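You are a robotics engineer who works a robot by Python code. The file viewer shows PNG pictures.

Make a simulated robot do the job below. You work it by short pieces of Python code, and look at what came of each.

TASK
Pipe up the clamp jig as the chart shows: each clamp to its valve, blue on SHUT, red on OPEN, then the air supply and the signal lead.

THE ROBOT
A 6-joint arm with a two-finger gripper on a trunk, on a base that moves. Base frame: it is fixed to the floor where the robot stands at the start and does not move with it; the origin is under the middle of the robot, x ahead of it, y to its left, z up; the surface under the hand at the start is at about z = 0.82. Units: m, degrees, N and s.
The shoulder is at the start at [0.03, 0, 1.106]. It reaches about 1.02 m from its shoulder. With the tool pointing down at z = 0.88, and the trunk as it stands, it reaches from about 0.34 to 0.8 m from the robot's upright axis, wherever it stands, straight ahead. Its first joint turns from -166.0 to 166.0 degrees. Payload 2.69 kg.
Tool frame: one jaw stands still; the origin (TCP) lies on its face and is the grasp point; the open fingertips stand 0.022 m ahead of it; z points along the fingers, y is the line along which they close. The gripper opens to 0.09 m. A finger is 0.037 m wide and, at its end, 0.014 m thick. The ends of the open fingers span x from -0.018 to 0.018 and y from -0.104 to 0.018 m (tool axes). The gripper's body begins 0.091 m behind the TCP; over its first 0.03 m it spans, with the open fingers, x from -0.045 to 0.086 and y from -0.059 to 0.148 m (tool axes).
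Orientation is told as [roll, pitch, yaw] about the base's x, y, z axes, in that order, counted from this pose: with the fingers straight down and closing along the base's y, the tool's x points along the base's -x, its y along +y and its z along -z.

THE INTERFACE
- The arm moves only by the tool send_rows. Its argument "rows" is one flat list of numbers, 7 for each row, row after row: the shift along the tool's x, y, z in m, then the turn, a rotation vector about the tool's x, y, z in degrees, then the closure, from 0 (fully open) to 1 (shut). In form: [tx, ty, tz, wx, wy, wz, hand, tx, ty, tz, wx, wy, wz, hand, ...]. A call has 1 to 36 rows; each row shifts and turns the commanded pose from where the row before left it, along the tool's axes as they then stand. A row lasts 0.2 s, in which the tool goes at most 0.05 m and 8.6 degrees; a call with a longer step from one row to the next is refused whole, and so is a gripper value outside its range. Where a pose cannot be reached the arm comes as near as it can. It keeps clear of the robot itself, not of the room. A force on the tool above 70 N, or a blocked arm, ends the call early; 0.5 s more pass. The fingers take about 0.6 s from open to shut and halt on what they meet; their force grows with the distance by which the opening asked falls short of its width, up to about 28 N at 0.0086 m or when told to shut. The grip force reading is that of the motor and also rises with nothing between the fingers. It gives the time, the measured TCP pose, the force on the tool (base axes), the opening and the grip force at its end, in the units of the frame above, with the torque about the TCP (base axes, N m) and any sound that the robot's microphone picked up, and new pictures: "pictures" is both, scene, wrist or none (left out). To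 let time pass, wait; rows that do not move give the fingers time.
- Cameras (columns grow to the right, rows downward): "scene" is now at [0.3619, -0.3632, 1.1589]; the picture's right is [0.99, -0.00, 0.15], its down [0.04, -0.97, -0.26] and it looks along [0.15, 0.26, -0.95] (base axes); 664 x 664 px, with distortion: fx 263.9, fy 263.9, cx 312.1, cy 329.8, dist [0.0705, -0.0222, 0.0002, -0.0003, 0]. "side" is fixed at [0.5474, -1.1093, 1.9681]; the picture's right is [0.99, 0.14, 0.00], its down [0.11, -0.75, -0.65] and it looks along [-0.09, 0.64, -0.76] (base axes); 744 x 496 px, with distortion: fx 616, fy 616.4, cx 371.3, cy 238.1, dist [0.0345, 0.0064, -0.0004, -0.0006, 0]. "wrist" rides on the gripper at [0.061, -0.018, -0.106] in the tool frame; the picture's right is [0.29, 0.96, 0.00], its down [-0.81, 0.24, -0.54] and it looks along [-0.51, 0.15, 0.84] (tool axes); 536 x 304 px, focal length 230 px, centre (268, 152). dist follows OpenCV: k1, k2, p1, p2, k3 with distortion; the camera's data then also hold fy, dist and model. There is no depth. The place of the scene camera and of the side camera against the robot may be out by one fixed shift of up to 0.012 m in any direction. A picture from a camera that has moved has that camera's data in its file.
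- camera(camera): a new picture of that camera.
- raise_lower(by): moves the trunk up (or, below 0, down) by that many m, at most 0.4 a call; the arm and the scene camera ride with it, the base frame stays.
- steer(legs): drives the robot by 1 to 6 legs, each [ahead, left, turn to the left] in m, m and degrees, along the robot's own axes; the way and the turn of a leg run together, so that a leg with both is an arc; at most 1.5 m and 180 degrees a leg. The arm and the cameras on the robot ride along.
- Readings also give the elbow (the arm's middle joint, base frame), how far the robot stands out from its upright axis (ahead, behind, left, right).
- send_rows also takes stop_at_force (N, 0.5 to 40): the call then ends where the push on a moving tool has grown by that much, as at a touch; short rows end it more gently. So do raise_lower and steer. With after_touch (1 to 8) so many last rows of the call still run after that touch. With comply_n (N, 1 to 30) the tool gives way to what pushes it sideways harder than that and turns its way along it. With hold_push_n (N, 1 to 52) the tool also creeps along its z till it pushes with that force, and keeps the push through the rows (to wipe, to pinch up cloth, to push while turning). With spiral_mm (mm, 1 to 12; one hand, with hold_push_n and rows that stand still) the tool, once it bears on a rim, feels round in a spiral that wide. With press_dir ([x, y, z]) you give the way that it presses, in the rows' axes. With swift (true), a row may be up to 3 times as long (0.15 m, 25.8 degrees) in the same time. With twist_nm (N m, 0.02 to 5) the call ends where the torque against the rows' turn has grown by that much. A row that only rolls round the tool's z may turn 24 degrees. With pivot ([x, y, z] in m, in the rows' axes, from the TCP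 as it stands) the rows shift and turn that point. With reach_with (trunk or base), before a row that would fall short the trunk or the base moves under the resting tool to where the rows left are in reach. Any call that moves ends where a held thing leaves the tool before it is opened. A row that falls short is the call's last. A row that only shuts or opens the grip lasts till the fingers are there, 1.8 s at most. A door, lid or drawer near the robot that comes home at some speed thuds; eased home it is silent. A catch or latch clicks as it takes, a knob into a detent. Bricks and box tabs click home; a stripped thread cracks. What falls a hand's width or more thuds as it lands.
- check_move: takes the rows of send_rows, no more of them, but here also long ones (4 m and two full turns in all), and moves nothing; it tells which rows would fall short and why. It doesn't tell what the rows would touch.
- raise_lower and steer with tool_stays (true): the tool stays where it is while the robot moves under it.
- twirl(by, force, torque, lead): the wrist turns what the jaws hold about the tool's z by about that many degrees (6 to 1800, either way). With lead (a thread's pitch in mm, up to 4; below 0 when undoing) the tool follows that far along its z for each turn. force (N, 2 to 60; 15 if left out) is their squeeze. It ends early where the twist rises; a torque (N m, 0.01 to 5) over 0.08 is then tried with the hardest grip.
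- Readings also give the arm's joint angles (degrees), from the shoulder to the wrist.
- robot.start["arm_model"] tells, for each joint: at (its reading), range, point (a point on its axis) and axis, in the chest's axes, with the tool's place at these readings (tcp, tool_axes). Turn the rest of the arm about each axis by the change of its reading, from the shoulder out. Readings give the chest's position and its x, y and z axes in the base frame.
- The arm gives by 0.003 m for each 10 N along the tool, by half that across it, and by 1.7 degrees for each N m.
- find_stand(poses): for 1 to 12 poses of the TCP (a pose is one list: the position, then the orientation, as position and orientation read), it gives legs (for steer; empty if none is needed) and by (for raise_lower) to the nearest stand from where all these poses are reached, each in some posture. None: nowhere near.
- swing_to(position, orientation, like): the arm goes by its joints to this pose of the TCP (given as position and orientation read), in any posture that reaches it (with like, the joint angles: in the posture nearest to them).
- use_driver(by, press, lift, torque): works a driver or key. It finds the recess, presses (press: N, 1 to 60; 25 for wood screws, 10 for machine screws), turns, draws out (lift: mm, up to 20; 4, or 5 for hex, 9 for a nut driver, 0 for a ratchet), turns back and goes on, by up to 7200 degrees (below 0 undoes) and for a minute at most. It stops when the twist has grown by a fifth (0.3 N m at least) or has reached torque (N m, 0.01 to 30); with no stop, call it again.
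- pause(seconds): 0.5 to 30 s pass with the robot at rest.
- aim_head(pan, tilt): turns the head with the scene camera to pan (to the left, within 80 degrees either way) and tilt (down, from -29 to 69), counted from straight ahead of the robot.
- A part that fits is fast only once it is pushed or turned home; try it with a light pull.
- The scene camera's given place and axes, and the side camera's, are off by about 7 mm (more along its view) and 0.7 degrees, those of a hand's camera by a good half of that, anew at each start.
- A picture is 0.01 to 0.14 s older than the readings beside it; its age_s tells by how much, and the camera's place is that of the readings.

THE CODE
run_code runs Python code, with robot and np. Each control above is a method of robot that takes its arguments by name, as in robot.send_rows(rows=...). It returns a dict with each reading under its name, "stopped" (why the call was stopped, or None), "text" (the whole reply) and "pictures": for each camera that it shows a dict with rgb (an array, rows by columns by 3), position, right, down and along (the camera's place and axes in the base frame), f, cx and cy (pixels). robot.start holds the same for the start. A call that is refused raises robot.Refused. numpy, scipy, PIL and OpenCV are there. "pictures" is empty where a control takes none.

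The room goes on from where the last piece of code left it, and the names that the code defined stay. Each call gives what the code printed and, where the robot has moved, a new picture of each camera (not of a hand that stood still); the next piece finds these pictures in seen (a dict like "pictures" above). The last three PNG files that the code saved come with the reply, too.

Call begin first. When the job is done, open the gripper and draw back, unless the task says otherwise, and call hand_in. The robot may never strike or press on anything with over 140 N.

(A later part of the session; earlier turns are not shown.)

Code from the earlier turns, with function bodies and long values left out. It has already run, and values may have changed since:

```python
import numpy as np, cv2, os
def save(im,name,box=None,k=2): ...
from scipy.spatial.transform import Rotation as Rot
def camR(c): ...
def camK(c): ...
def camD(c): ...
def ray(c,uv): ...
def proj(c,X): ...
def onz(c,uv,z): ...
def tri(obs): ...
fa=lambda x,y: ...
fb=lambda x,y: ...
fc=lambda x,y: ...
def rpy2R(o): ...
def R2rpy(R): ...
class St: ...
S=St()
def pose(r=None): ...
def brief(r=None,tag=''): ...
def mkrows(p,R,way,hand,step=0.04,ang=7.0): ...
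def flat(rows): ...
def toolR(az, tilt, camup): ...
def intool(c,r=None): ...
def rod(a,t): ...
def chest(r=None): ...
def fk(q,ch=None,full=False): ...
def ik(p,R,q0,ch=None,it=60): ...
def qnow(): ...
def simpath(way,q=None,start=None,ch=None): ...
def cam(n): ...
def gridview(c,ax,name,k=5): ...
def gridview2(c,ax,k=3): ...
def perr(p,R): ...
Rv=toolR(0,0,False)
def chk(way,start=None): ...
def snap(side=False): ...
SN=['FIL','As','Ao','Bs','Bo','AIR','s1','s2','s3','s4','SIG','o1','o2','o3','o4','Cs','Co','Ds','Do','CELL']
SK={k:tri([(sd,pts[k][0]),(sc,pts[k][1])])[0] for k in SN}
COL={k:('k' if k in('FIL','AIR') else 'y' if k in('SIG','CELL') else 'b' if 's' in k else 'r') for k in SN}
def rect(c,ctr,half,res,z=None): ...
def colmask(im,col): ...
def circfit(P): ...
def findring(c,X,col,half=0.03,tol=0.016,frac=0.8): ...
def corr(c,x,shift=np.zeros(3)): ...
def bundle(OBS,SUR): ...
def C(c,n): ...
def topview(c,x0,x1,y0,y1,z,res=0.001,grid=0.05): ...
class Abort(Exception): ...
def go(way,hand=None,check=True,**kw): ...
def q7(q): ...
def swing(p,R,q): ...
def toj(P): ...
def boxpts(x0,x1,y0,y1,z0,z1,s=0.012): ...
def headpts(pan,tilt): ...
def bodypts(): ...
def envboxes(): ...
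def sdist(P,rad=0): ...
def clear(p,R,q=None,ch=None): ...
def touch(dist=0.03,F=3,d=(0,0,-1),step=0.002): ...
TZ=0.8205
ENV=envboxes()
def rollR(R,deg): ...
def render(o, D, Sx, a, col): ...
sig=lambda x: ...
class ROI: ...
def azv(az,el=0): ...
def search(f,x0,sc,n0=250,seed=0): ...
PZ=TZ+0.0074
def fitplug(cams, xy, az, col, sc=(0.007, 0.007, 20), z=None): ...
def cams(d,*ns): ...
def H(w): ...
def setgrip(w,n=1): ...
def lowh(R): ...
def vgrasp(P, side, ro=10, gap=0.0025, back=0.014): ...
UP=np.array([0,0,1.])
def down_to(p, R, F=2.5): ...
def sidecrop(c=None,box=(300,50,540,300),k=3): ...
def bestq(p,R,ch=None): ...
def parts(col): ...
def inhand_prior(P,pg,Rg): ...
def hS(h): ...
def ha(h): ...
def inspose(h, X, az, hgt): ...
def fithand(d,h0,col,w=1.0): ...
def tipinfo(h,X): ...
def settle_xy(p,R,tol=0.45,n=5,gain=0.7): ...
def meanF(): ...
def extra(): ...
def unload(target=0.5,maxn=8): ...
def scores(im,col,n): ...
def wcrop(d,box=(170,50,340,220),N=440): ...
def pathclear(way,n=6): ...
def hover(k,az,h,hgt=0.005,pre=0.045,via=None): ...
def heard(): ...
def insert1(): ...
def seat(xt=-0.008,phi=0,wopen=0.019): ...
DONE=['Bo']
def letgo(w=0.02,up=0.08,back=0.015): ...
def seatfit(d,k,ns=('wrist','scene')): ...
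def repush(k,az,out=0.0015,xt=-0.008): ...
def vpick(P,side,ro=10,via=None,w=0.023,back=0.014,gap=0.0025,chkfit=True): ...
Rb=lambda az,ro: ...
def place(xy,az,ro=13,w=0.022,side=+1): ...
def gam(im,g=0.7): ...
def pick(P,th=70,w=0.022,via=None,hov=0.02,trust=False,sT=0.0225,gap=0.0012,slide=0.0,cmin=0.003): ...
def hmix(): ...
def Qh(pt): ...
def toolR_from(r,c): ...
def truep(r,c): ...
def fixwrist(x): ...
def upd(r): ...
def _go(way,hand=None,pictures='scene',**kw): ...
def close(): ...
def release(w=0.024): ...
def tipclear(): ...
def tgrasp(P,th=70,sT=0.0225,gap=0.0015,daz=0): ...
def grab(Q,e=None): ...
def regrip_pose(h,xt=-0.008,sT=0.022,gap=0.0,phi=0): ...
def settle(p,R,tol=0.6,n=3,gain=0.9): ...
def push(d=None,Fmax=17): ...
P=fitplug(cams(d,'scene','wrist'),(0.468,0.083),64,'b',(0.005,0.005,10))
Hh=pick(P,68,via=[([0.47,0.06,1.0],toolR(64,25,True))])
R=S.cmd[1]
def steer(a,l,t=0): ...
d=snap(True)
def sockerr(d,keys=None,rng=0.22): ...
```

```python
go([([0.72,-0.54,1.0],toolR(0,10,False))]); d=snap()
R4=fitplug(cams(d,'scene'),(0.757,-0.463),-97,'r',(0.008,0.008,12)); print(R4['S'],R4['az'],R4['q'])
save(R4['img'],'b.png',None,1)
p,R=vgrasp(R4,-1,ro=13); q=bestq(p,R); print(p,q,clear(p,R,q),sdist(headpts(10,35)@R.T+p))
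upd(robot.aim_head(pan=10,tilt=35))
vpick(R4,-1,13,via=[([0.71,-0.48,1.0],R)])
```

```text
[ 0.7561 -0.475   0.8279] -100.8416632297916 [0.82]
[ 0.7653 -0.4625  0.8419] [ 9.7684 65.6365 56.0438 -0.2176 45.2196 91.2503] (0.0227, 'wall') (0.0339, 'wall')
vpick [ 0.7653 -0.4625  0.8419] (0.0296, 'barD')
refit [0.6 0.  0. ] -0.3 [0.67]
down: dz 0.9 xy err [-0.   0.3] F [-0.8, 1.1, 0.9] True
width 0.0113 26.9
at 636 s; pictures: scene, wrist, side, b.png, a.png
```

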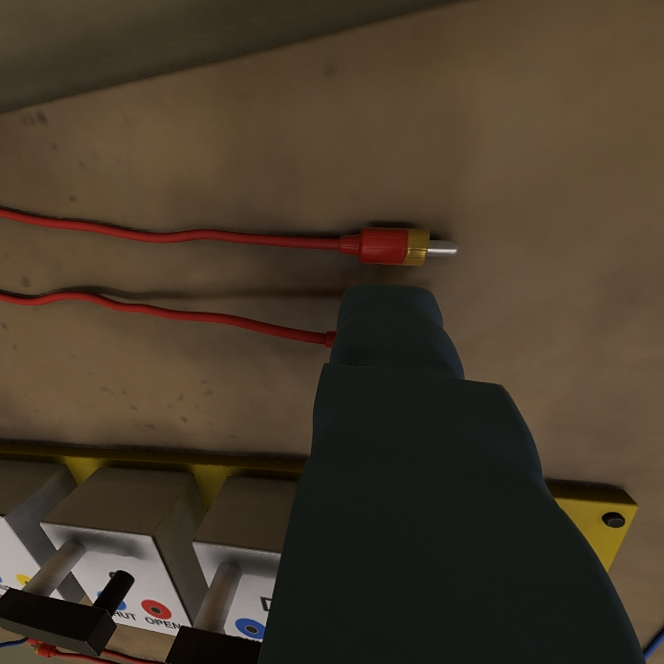

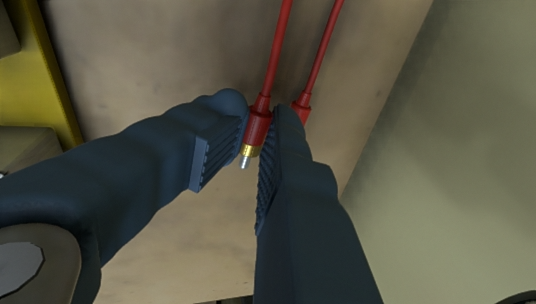

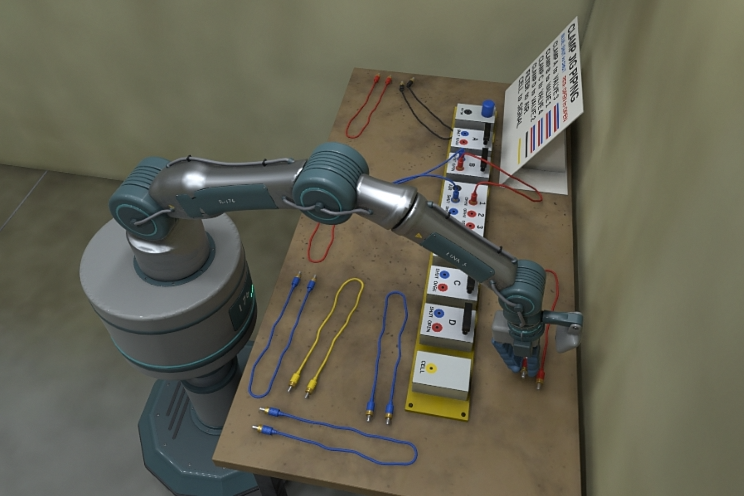

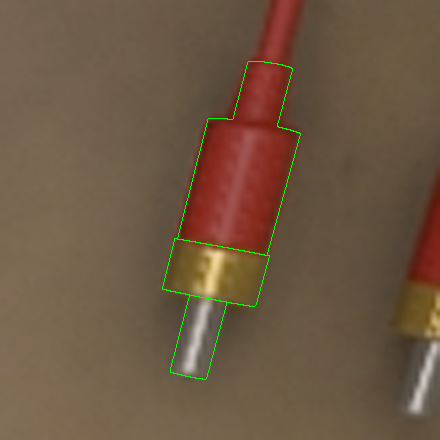

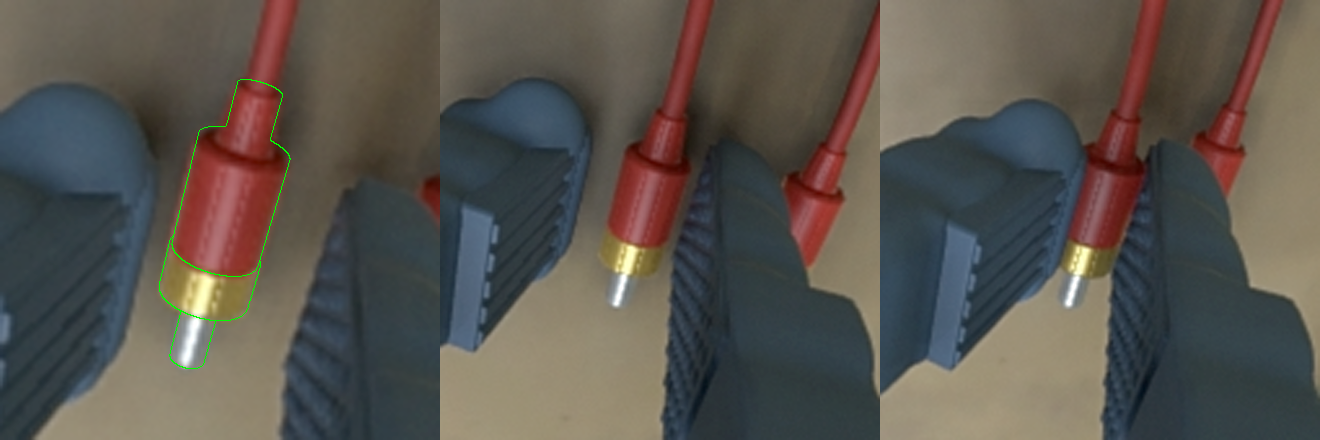

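```python
Rc=lambda az,ro:rollR(toolR(az,0,False),-ro)
w=[([0.745,-0.40,1.05],Rc(-98,18)),([0.745,-0.37,1.25],Rc(-95,38)),([0.74,-0.37,1.42],Rc(-92,55)),([0.72,-0.36,1.55],Rc(-90,65))]
w2=[([0.58,-0.28,1.54],Rc(-85,50)),([0.44,-0.2,1.48],Rc(-80,15)),([0.43,-0.15,1.45],Rc(0,0)),([0.43,-0.08,1.43],Rc(90,0))]
print(pathclear(w+w2),simpath(w+w2)); print(chk(w+w2))
ims=[];BX=(400,100,660,480)
for x in w:
    go([x],step=0.012,ang=4,tail=3); ims.append(sidecrop(box=BX,k=1.8))
brief(); save(np.hstack(ims),'a.png',None,1)
```

```text
(0.0335, 'table') {'margin': np.float64(-1.6), 'err': np.float64(0.0), 'jump': np.float64(4.8), 'qs': [array([ 5., 44., 66., -1., 52., 93.]), array([ 3., 28., 70., -2., 45., 93.]), array([ 4., 21., 62.,  2., 42., 88.]), array([ 4., 19., 49.,  5., 47., 85.]), array([-5.,  5., 62.,  0., 64., 90.]), array([-17.,   6.,  57.,  -2., 102.,  97.]), array([-22.,  16.,  48.,   0., 117.,  23.]), array([-30.,  20.,  45.,   0., 115., -60.])]}
would fall short: row 7, 8 (row 7: joint 5 at its end (1 is at the shoulder); short by 0.004 m and 5.0 degrees; the last pose is in reach with the trunk moved by 0.05 m; with reach_with the robot looks for a place from which the rows are in reach)
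 t 651.2 p [0.7202, -0.35816, 1.54942] o [65.037, -0.012, -89.935] F [-0.2, 0.5, -0.3] w 0.0113 g 26.9 q [3.1, 19.3, 0.0, 48.9, 4.0, 46.7, 85.9] 
   >> mean force: [0.13, -0.1, -0.26] | joints allow a turn about the tool's z of: [80.0, -260.0]
at 651 s; pictures: scene, wrist, side, a.png
```

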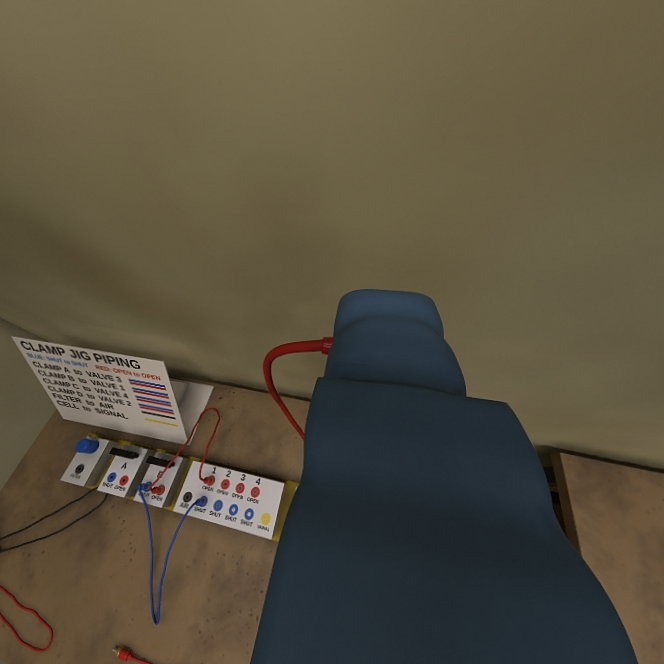

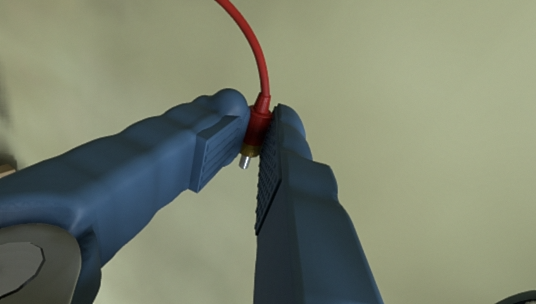

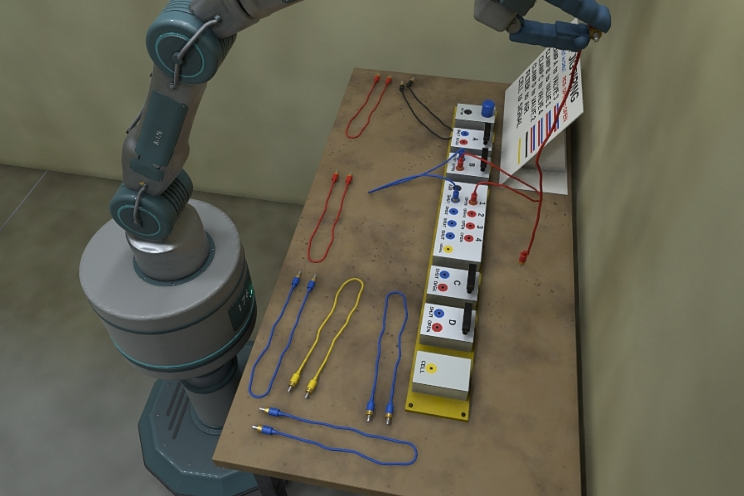

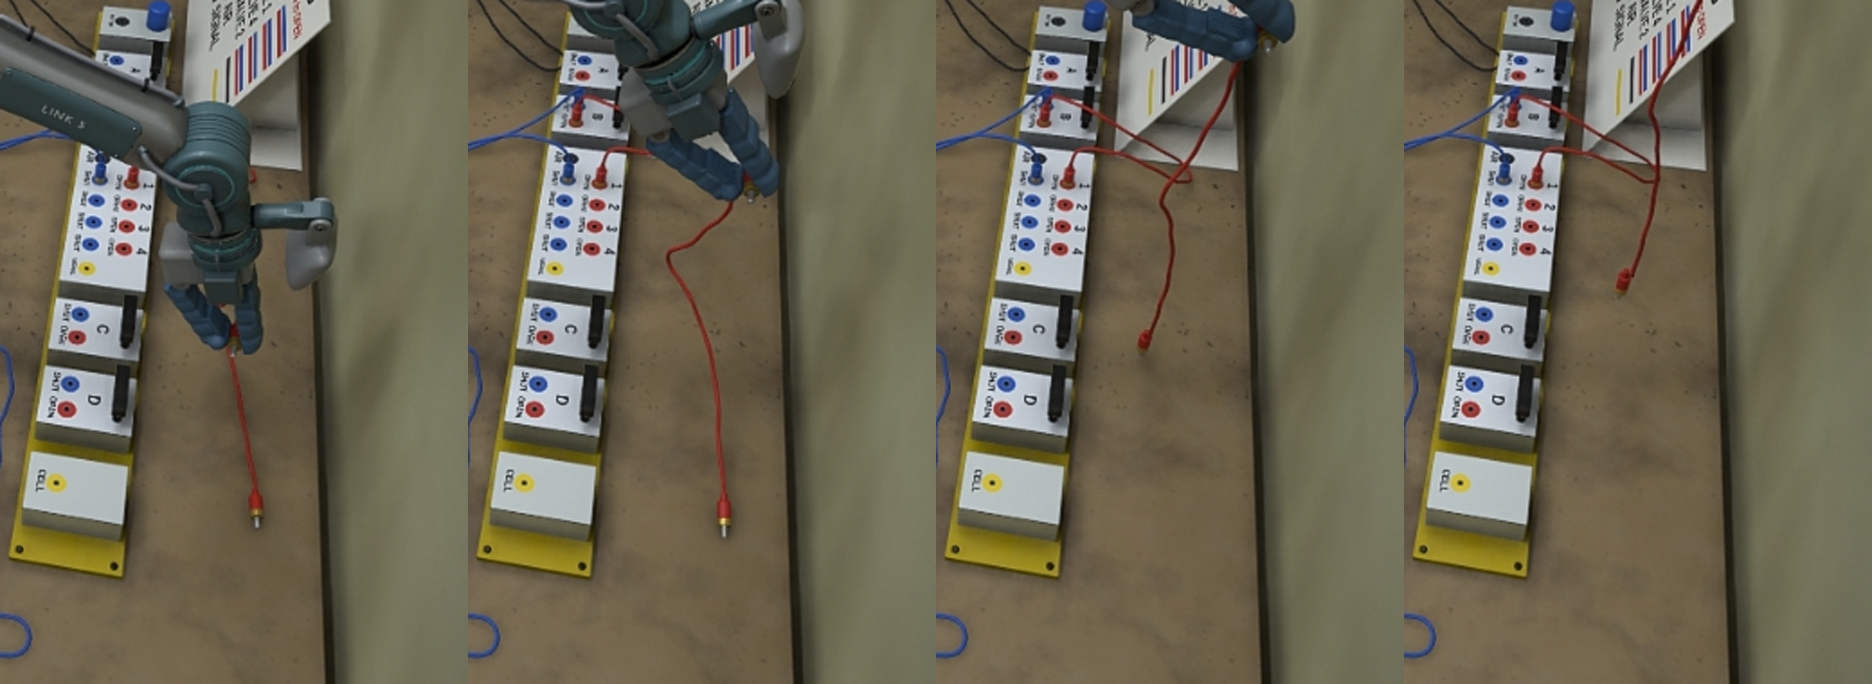

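```python
Rl=lambda az,le,up=False:Rot.from_euler('y',-le,degrees=True).as_matrix()@toolR(az,0,up)
w2=[([0.58,-0.28,1.54],Rc(-85,50)),([0.43,-0.2,1.48],Rl(-80,25)),([0.42,-0.12,1.45],Rl(0,20)),([0.42,-0.02,1.43],Rl(90,20))]
print(pathclear(w2),simpath(w2))
go(w2,step=0.012,ang=5,tail=3); upd(robot.aim_head(pan=10,tilt=10)); upd(robot.pause(seconds=2)); d=snap(True); brief()
save(d['side']['rgb'],'a.png',(280,0,540,330),3)
```

```text
(0.149, 'wall') {'margin': np.float64(21.4), 'err': np.float64(0.0), 'jump': np.float64(3.5), 'qs': [array([-5.,  5., 61.,  0., 64., 90.]), array([-21.,  -2.,  68.,  -9.,  90.,  99.]), array([-31.,   3.,  67., -10.,  93.,  29.]), array([-42.,  11.,  60., -13.,  94., -51.])]}
 t 673.2 p [0.41938, -0.01706, 1.42923] o [-20.037, 0.235, 89.888] F [1.1, 0.5, -0.1] w 0.0113 g 27.1 q [-42.6, 11.5, 0.0, 59.6, -13.7, 93.8, -50.0] 
   >> mean force: [-0.4, -0.16, -0.73] | joints allow a turn about the tool's z of: [220.0, -120.0]
at 673 s; pictures: scene, wrist, side, a.png
```

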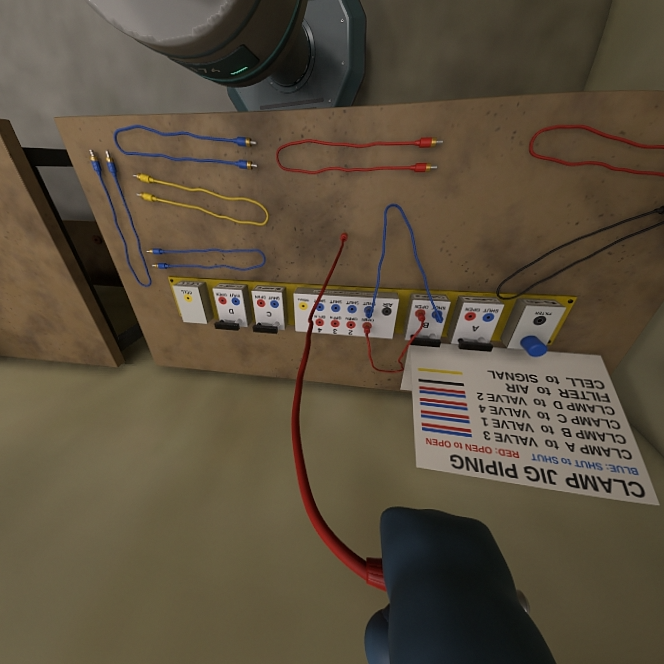

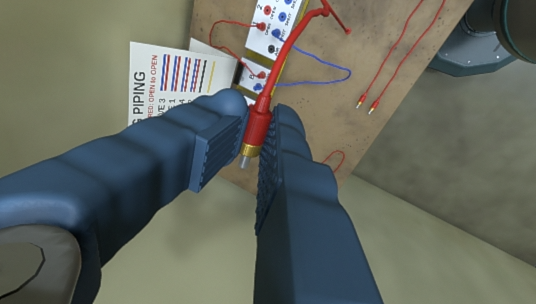

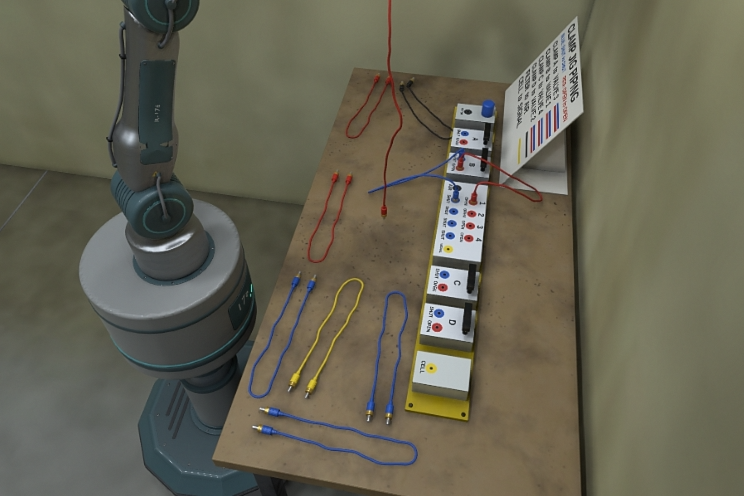

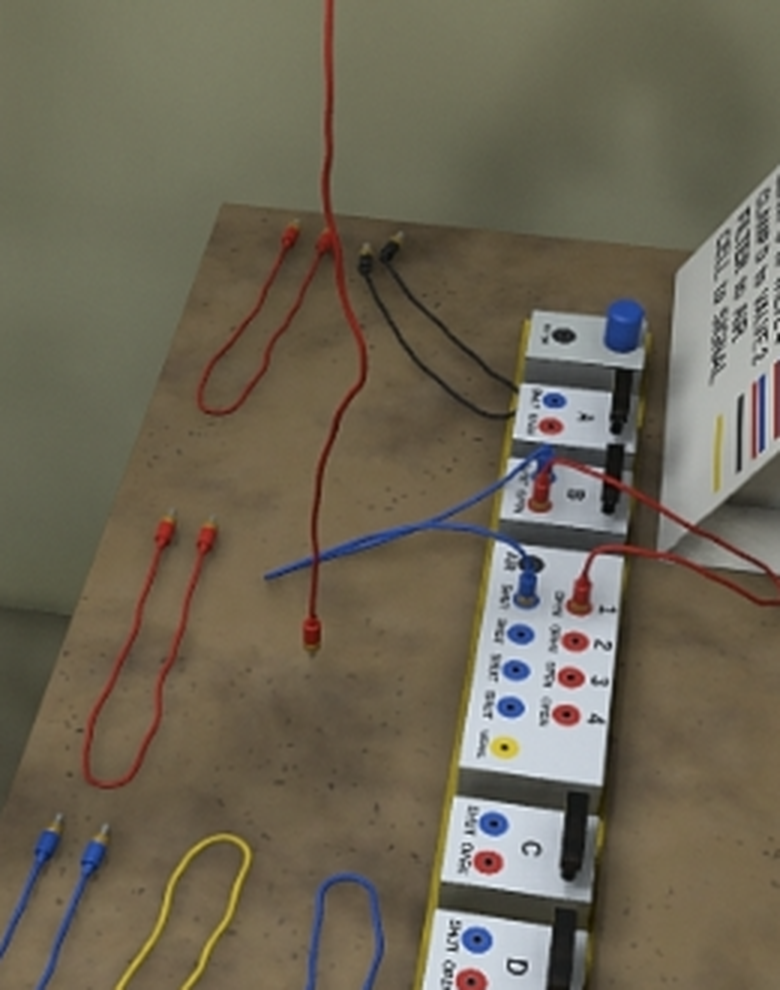

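```python
X,e=tri([(C(d['scene'],'scene'),(344,236)),(C(d['side'],'side'),(383.5,212))]); print(X,e)
ims=[];BX=(270,100,500,390)
z0=1.429-(X[2]-0.845)
w=[([0.43,0.0,z0],Rl(90,20)),([0.43,-0.12,z0-0.07],Rl(90,15)),([0.43,-0.23,z0-0.2],Rl(90,5)),([0.43,-0.22,1.08],Rl(90,0)),([0.44,-0.14,0.96],Rc(90,5)),([0.44,-0.08,0.885],Rc(90,8))]
print(simpath(w),pathclear(w))
for i,x in enumerate(w):
    go([x],step=0.012,ang=4,tail=2)
    if i in(2,3,5): ims.append(sidecrop(box=BX,k=2.5))
brief(); save(np.hstack(ims),'a.png',None,1)
```

```text
[ 0.428  -0.0861  0.864 ] [0.0, 0.0]
{'margin': np.float64(22.9), 'err': np.float64(0.0), 'jump': np.float64(4.4), 'qs': [array([-43.,  13.,  61., -13.,  91., -49.]), array([-29.,   2.,  85.,  -7.,  80., -61.]), array([-13.,   2., 104.,  -1.,  69., -77.]), array([-14.,  11., 114.,   0.,  55., -76.]), array([-22.,  27., 111.,   3.,  47., -70.]), array([-27.,  38., 105.,   6.,  43., -67.])]} (0.0198, 'table')
 t 689.9 p [0.43898, -0.0785, 0.88409] o [8.199, 0.349, 89.987] F [0.8, -0.3, 0.2] w 0.0113 g 26.7 q [-28.0, 38.3, 0.0, 105.3, 5.1, 43.7, -65.8] 
   >> mean force: [0.07, 0.17, -0.14] | joints allow a turn about the tool's z of: [230.0, -100.0]
at 690 s; pictures: scene, wrist, side, a.png
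```

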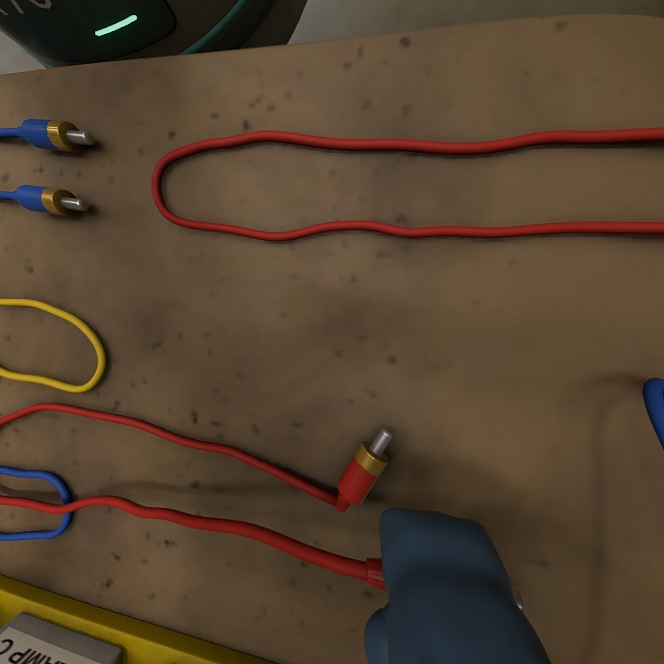

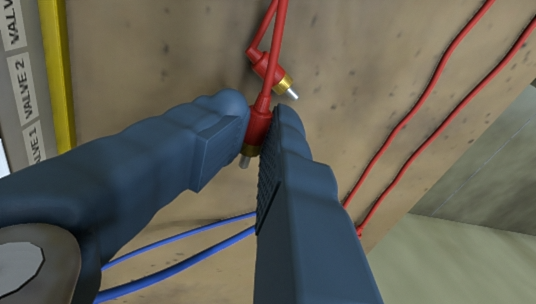

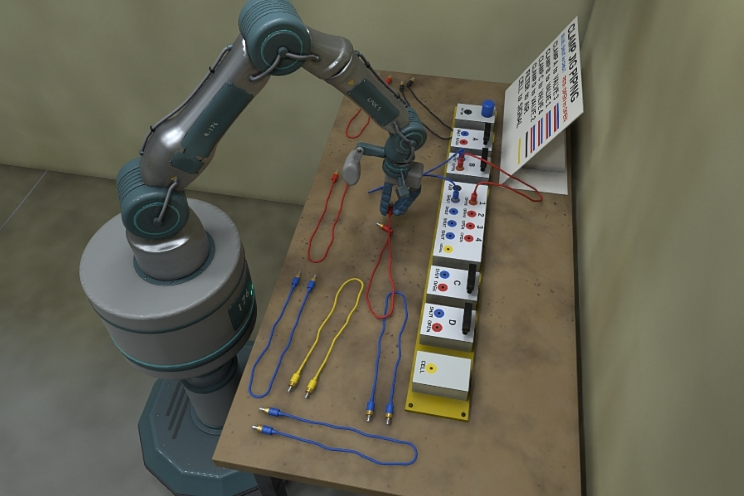

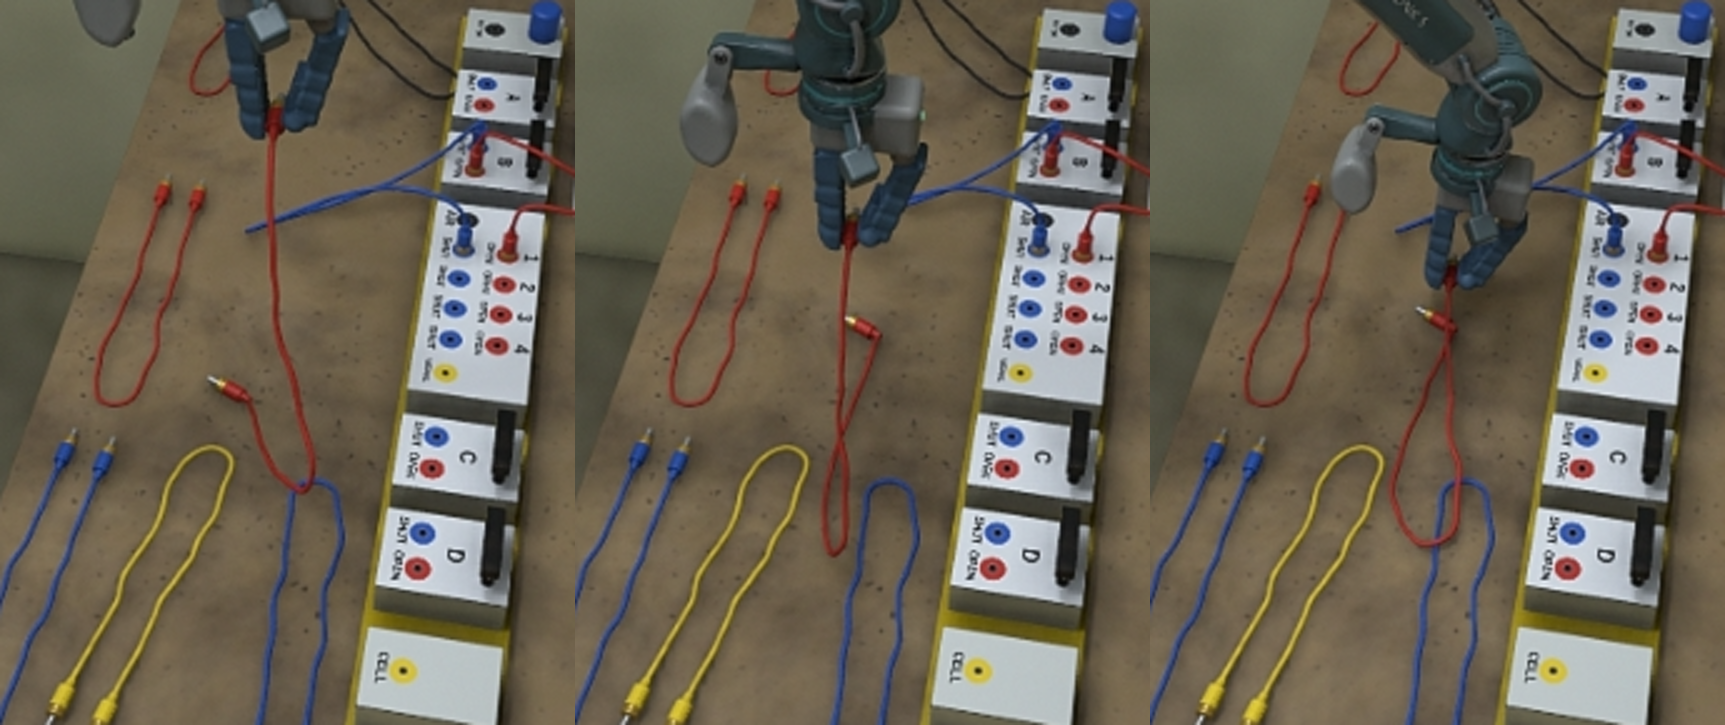

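```python
S.zg=TZ+0.0222
go([([0.465,-0.055,0.875],Rc(88,8))],step=0.01); place((0.465,-0.055),88,8,side=-1)
upd(robot.aim_head(pan=10,tilt=15))
go([([0.46,-0.08,0.99],Rc(88,0)),([0.47,-0.17,0.98],Rv)]); d=snap(True); brief()
save(gam(topview(C(d['scene'],'scene'),0.34,0.60,-0.2,0.04,PZ,0.0003,0.02)),'a.png',None,1)
```

```text
down: dz -1.0 xy err [-1.1  0.3] F [0.5, 1.4, 1.7] True
 t 704.4 p [0.4687, -0.16779, 0.98088] o [-0.376, -0.016, -0.09] F [-0.9, 0.0, 0.2] w 0.0225 g 0.1 q [-19.2, 24.6, 0.0, 110.5, -0.5, 44.8, 19.6] 
   >> mean force: [-0.09, 0.37, -0.25] | joints allow a turn about the tool's z of: [150.0, -190.0]
at 704 s; pictures: scene, wrist, side, a.png
```

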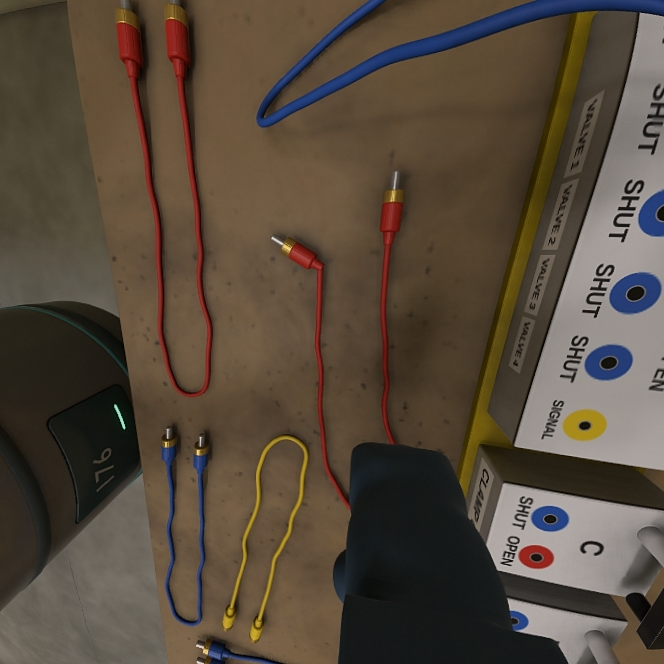

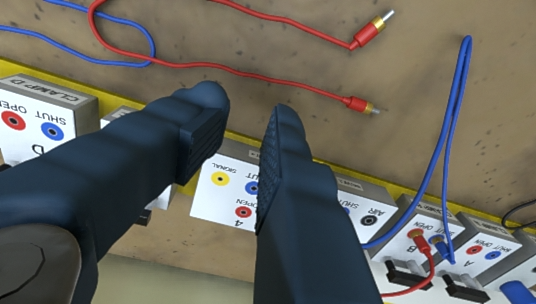

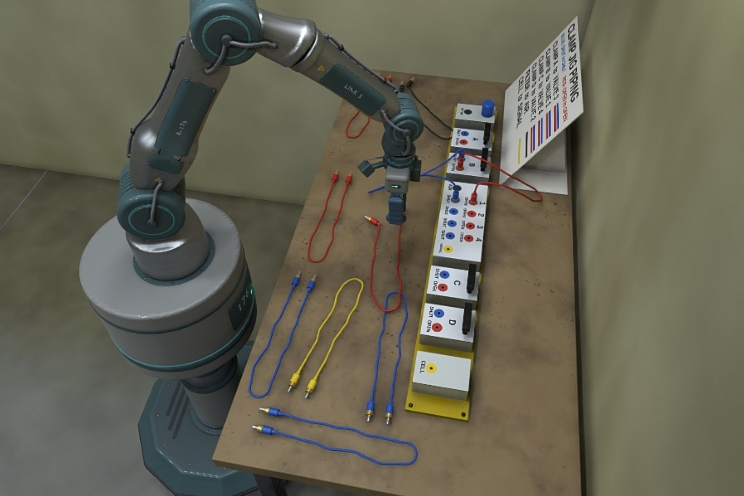

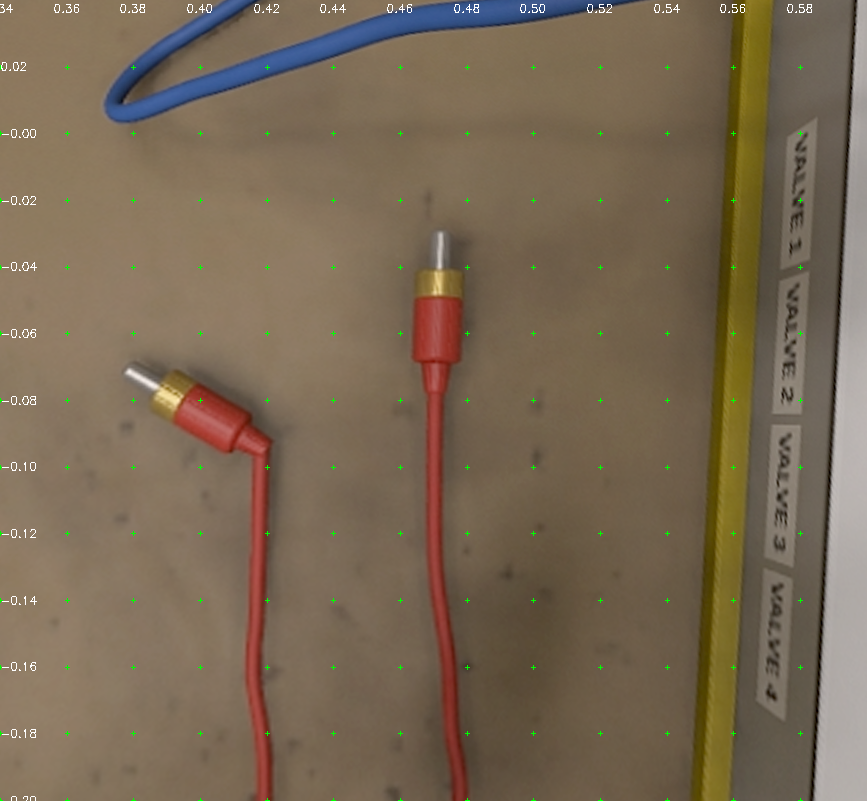

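```python
P=fitplug(cams(d,'scene','wrist'),(0.471,-0.054),88,'r',(0.004,0.004,8)); print(P['S'],P['az'],P['q'])
upd(robot.aim_head(pan=70,tilt=20))
Hh=pick(P,68,via=[([0.46,-0.10,1.0],toolR(88,25,True))])
os.replace('a.png','b.png')
R=S.cmd[1]
go([(S.cmd[0]+0.09*UP,R),([0.49,-0.10,0.98],toolR(88,20,True))],step=0.015,ang=5); upd(robot.aim_head(pan=10,tilt=15))
pi,Ri=inspose(Hh,SK['o2'],0,0.05); print(simpath([([0.55,-0.11,0.99],toolR(-45,10,False)),(pi,Ri)]))
hover('o2',0,Hh,via=[([0.55,-0.11,0.99],toolR(-45,10,False))])
```

```text
[ 0.4719 -0.0421  0.8279] 87.81738417642714 [0.83, 0.72]
pick [ 0.4791 -0.0651  0.8419] clear (0.0117, 'table')
refit [ 0.5 -0.4  0. ] 0.5 [0.76]
down: dz 0.4 xy err [0.1 1.4] F [0.8, -1.0, 0.5] True
width 0.0133 27.7 prior [-0.0043 -0.0069  0.0277 67.7637  0.    ] fit [-0.0049 -0.0072  0.0276 68.4278 -2.3897] 0.72
{'margin': np.float64(40.3), 'err': np.float64(0.0), 'jump': np.float64(4.4), 'qs': [array([-25.,  34.,  94., -12.,  50.,  78.]), array([-25.,  39.,  91., -14.,  29.,  37.])]}
clear (0.0445, 'jig') (0.0611, 'barB')
{'wrist': [('o2', array([0.2, 0.2])), ('o3', array([0.2, 0.3])), ('o4', array([0.2, 0.3]))], 'scene': [('AIR', array([-0.1, -0.1])), ('s2', array([-0.1,  0. ])), ('s3', array([-0., -0.])), ('o2', array([-0.1, -0. ]))]}
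tip [ 0.6 -0.1  5.3] [ 0.05 -0.16 -0.29] [-25.6, 43.0, 0.0, 92.4, -18.5, 24.7, 41.7]
at 740 s; pictures: scene, wrist, side, b.png, a.png
```

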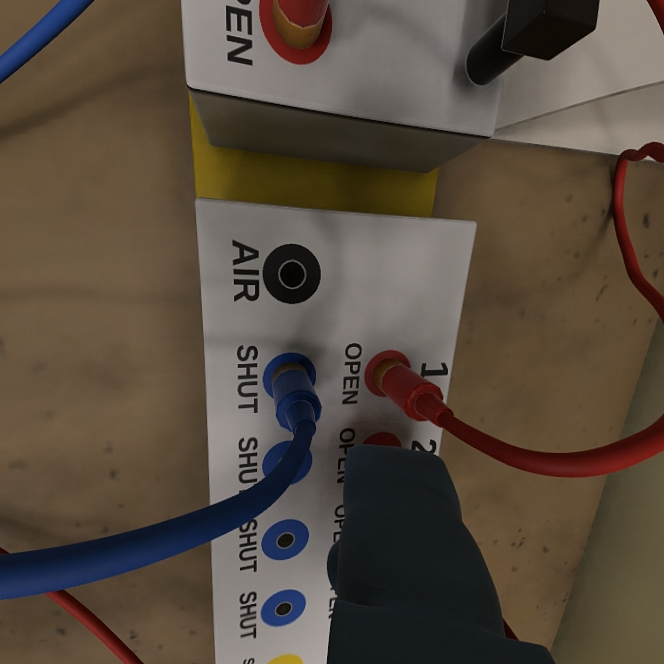

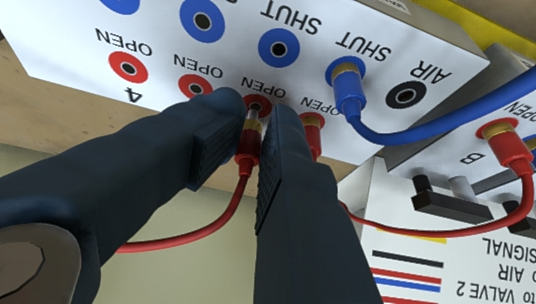

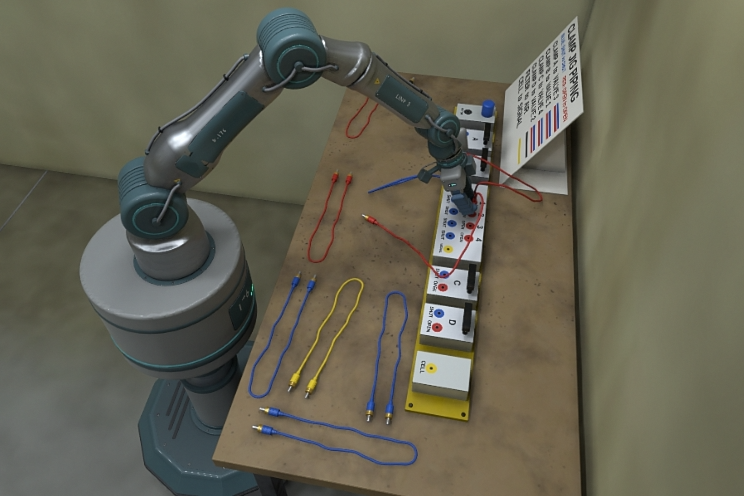

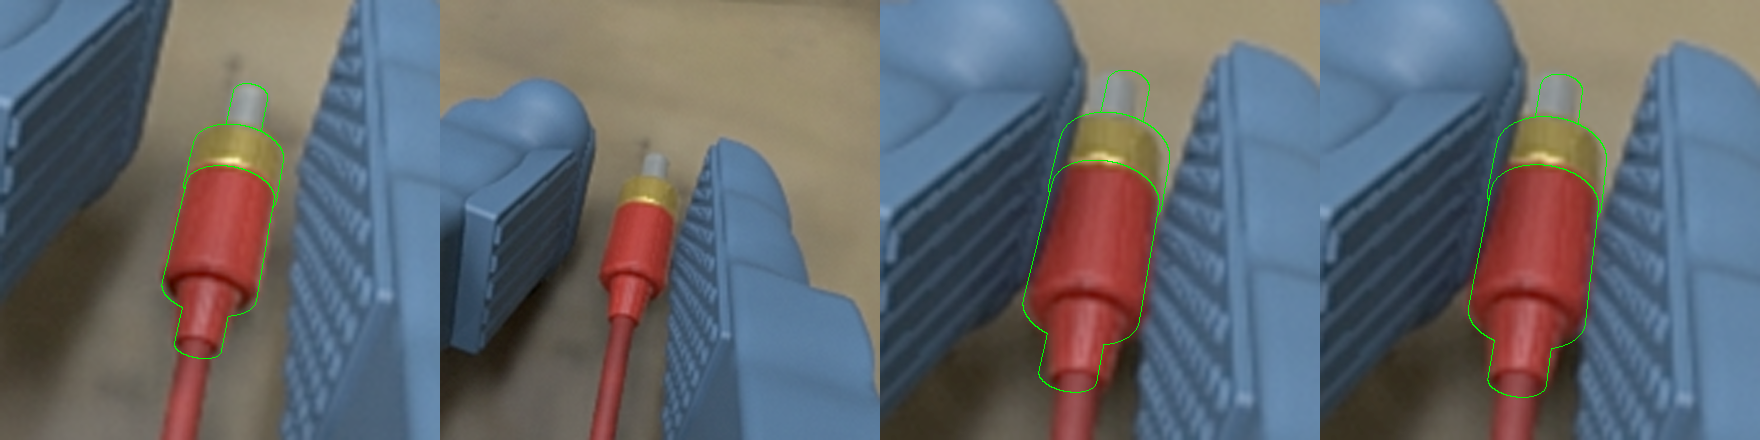

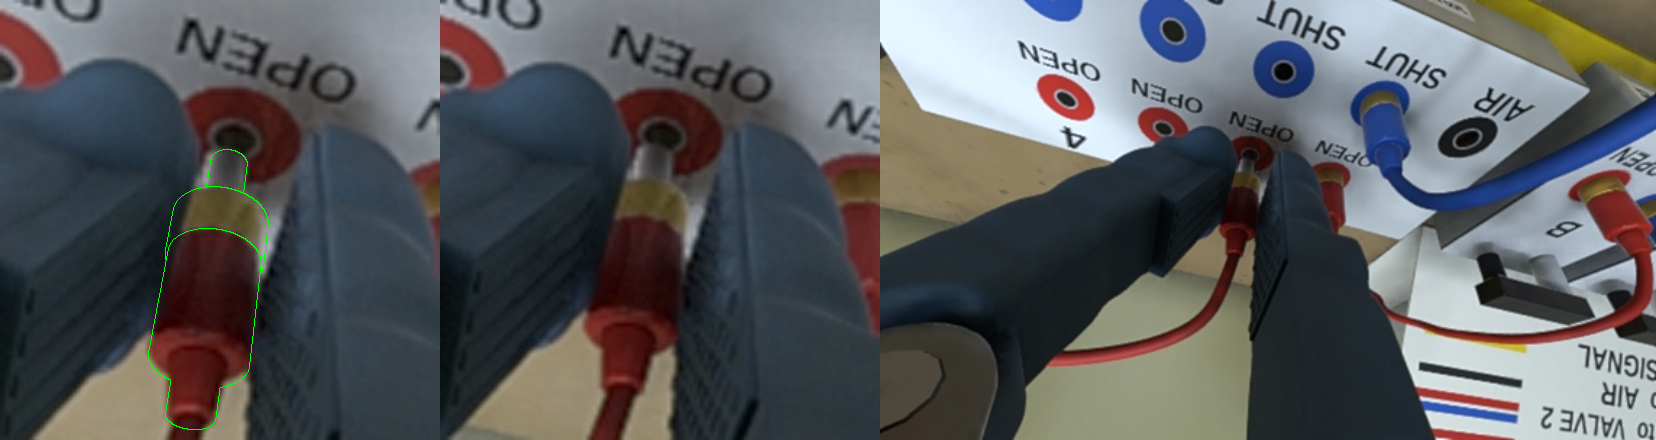

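```python
def look(xy,z=0.99,box=None,R=None,res=0.0004):
    R=Rv if R is None else R
    p=np.array([xy[0],xy[1],z])-R@np.array([0.03,0.09,0]); p[2]=z
    a=S.cmd[0].copy(); a[2]=max(a[2],z,1.0)
    go([(a,S.cmd[1]),(np.r_[p[:2],a[2]],R),(p,R)]); d=snap(True)
    b=box or (xy[0]-0.14,xy[0]+0.14,xy[1]-0.14,xy[1]+0.14)
    save(gam(topview(C(d['scene'],'scene'),*b,PZ,res,0.02)),'c.png',None,1); return d
if insert1():
    if seat(xt=-0.009):
        letgo(); d=look((0.42,-0.10))
```

```text
in [  0.8  -0.2 -10.4] [-2.25  1.32 10.82] tipclear 0.6 3.5/-0.4 2.6/-0.7 0.9/0.2 0.1/0.1 -0.2/2.9 -0.8/4.8 -3.2/2.9 -3.8/3.9 -5.8/2.7 -6.4/5.4 -7.0/7.5 -7.7/9.7 -8.0/10.9 -10.4/10.8
regrip [ -0.1   0.5 -10.5] [-0.22  0.44  0.08] 0.0133 27.5
['heard: snap'] [  0.    0.5 -11. ]
push [  0.4   0.2 -12.4] [-4.49 -0.86 19.57] tipclear 5.1 -10.5/1.1 -10.5/5.0 -11.0/8.7 -12.3/9.6 -12.3/13.4 -12.4/19.6
eased [0.54 0.38 3.33] [  0.4   0.2 -12.4] []
['Bo', 'o1', 's1', 'Bs', 'o2'] [0.0, -0.6, -0.5] []
at 775 s; pictures: scene, wrist, side, a.png, c.png
```

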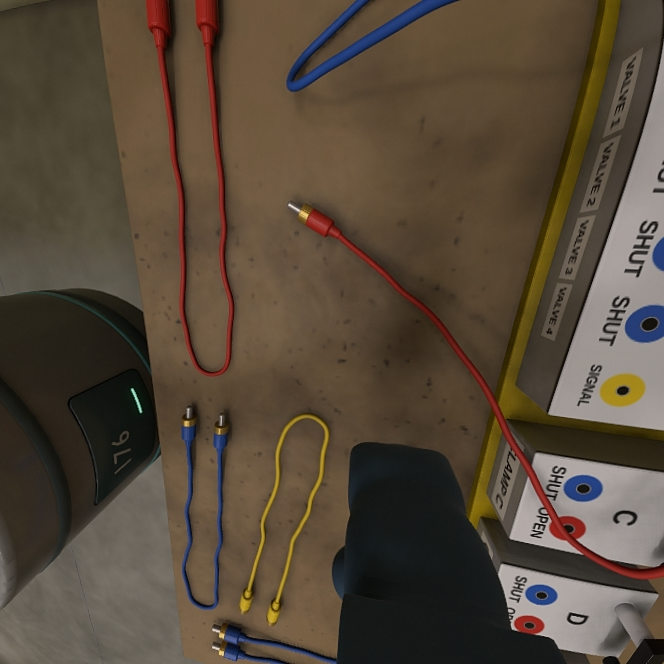

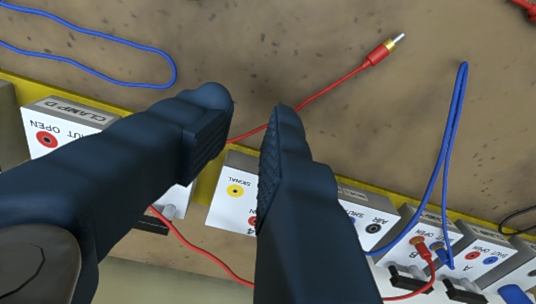

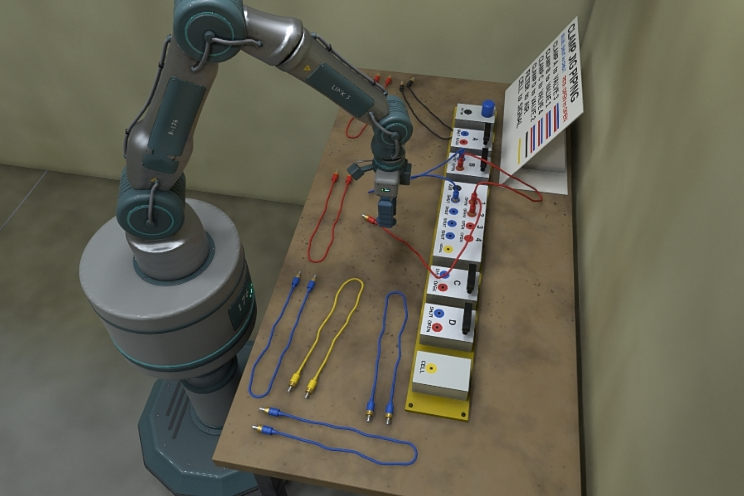

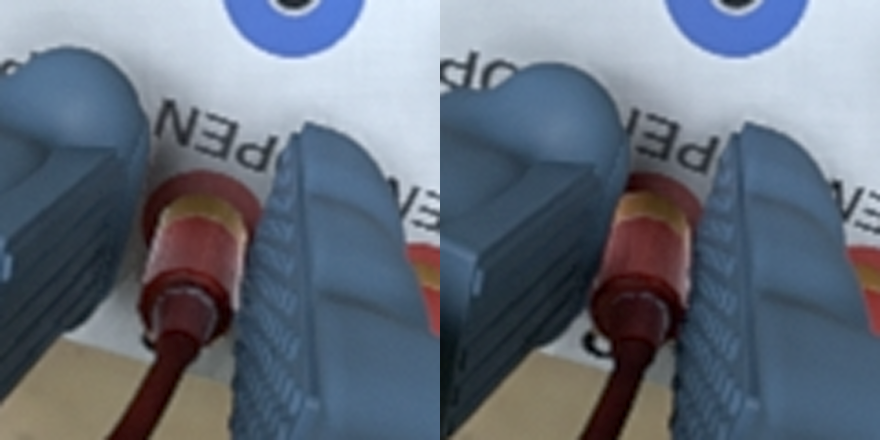

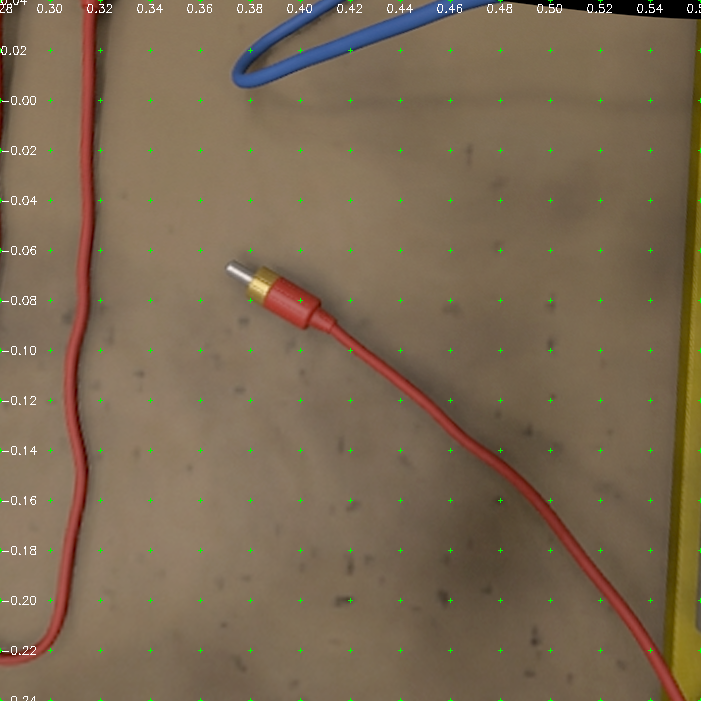

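```python
def setenv():
    global ENV
    ENV=envboxes()+[('plug'+k,[toj(SK[k])[0]-0.008,toj(SK[k])[1]-0.008,0.8],[toj(SK[k])[0]+0.008,toj(SK[k])[1]+0.008,0.912]) for k in DONE]
setenv()
P=fitplug(cams(d,'scene','wrist'),(0.392,-0.079),149,'r',(0.004,0.004,8)); print(P['S'],P['az'],P['q'])
upd(robot.aim_head(pan=70,tilt=20))
for th in(60,62,64,66):
    p,R=tgrasp(P,th); q=bestq(p,R); print(th,clear(p,R,q),sdist([p-0.238*R[:,2]],0.062),q.round(0))
```

```text
[ 0.3823 -0.073   0.8279] 150.0022801180667 [0.71, 0.49]
60 (0.0251, 'jig') (0.0294, 'jig') [-14.  62.  87.  38.  84.  21.]
62 (0.0201, 'jig') (0.0217, 'jig') [-14.  63.  86.  38.  86.  21.]
64 (0.0138, 'jig') (0.0138, 'jig') [-14.  64.  84.  39.  88.  21.]
66 (0.0058, 'jig') (0.0058, 'jig') [-13.  65.  83.  39.  90.  21.]
at 777 s; pictures: scene, wrist, side
```

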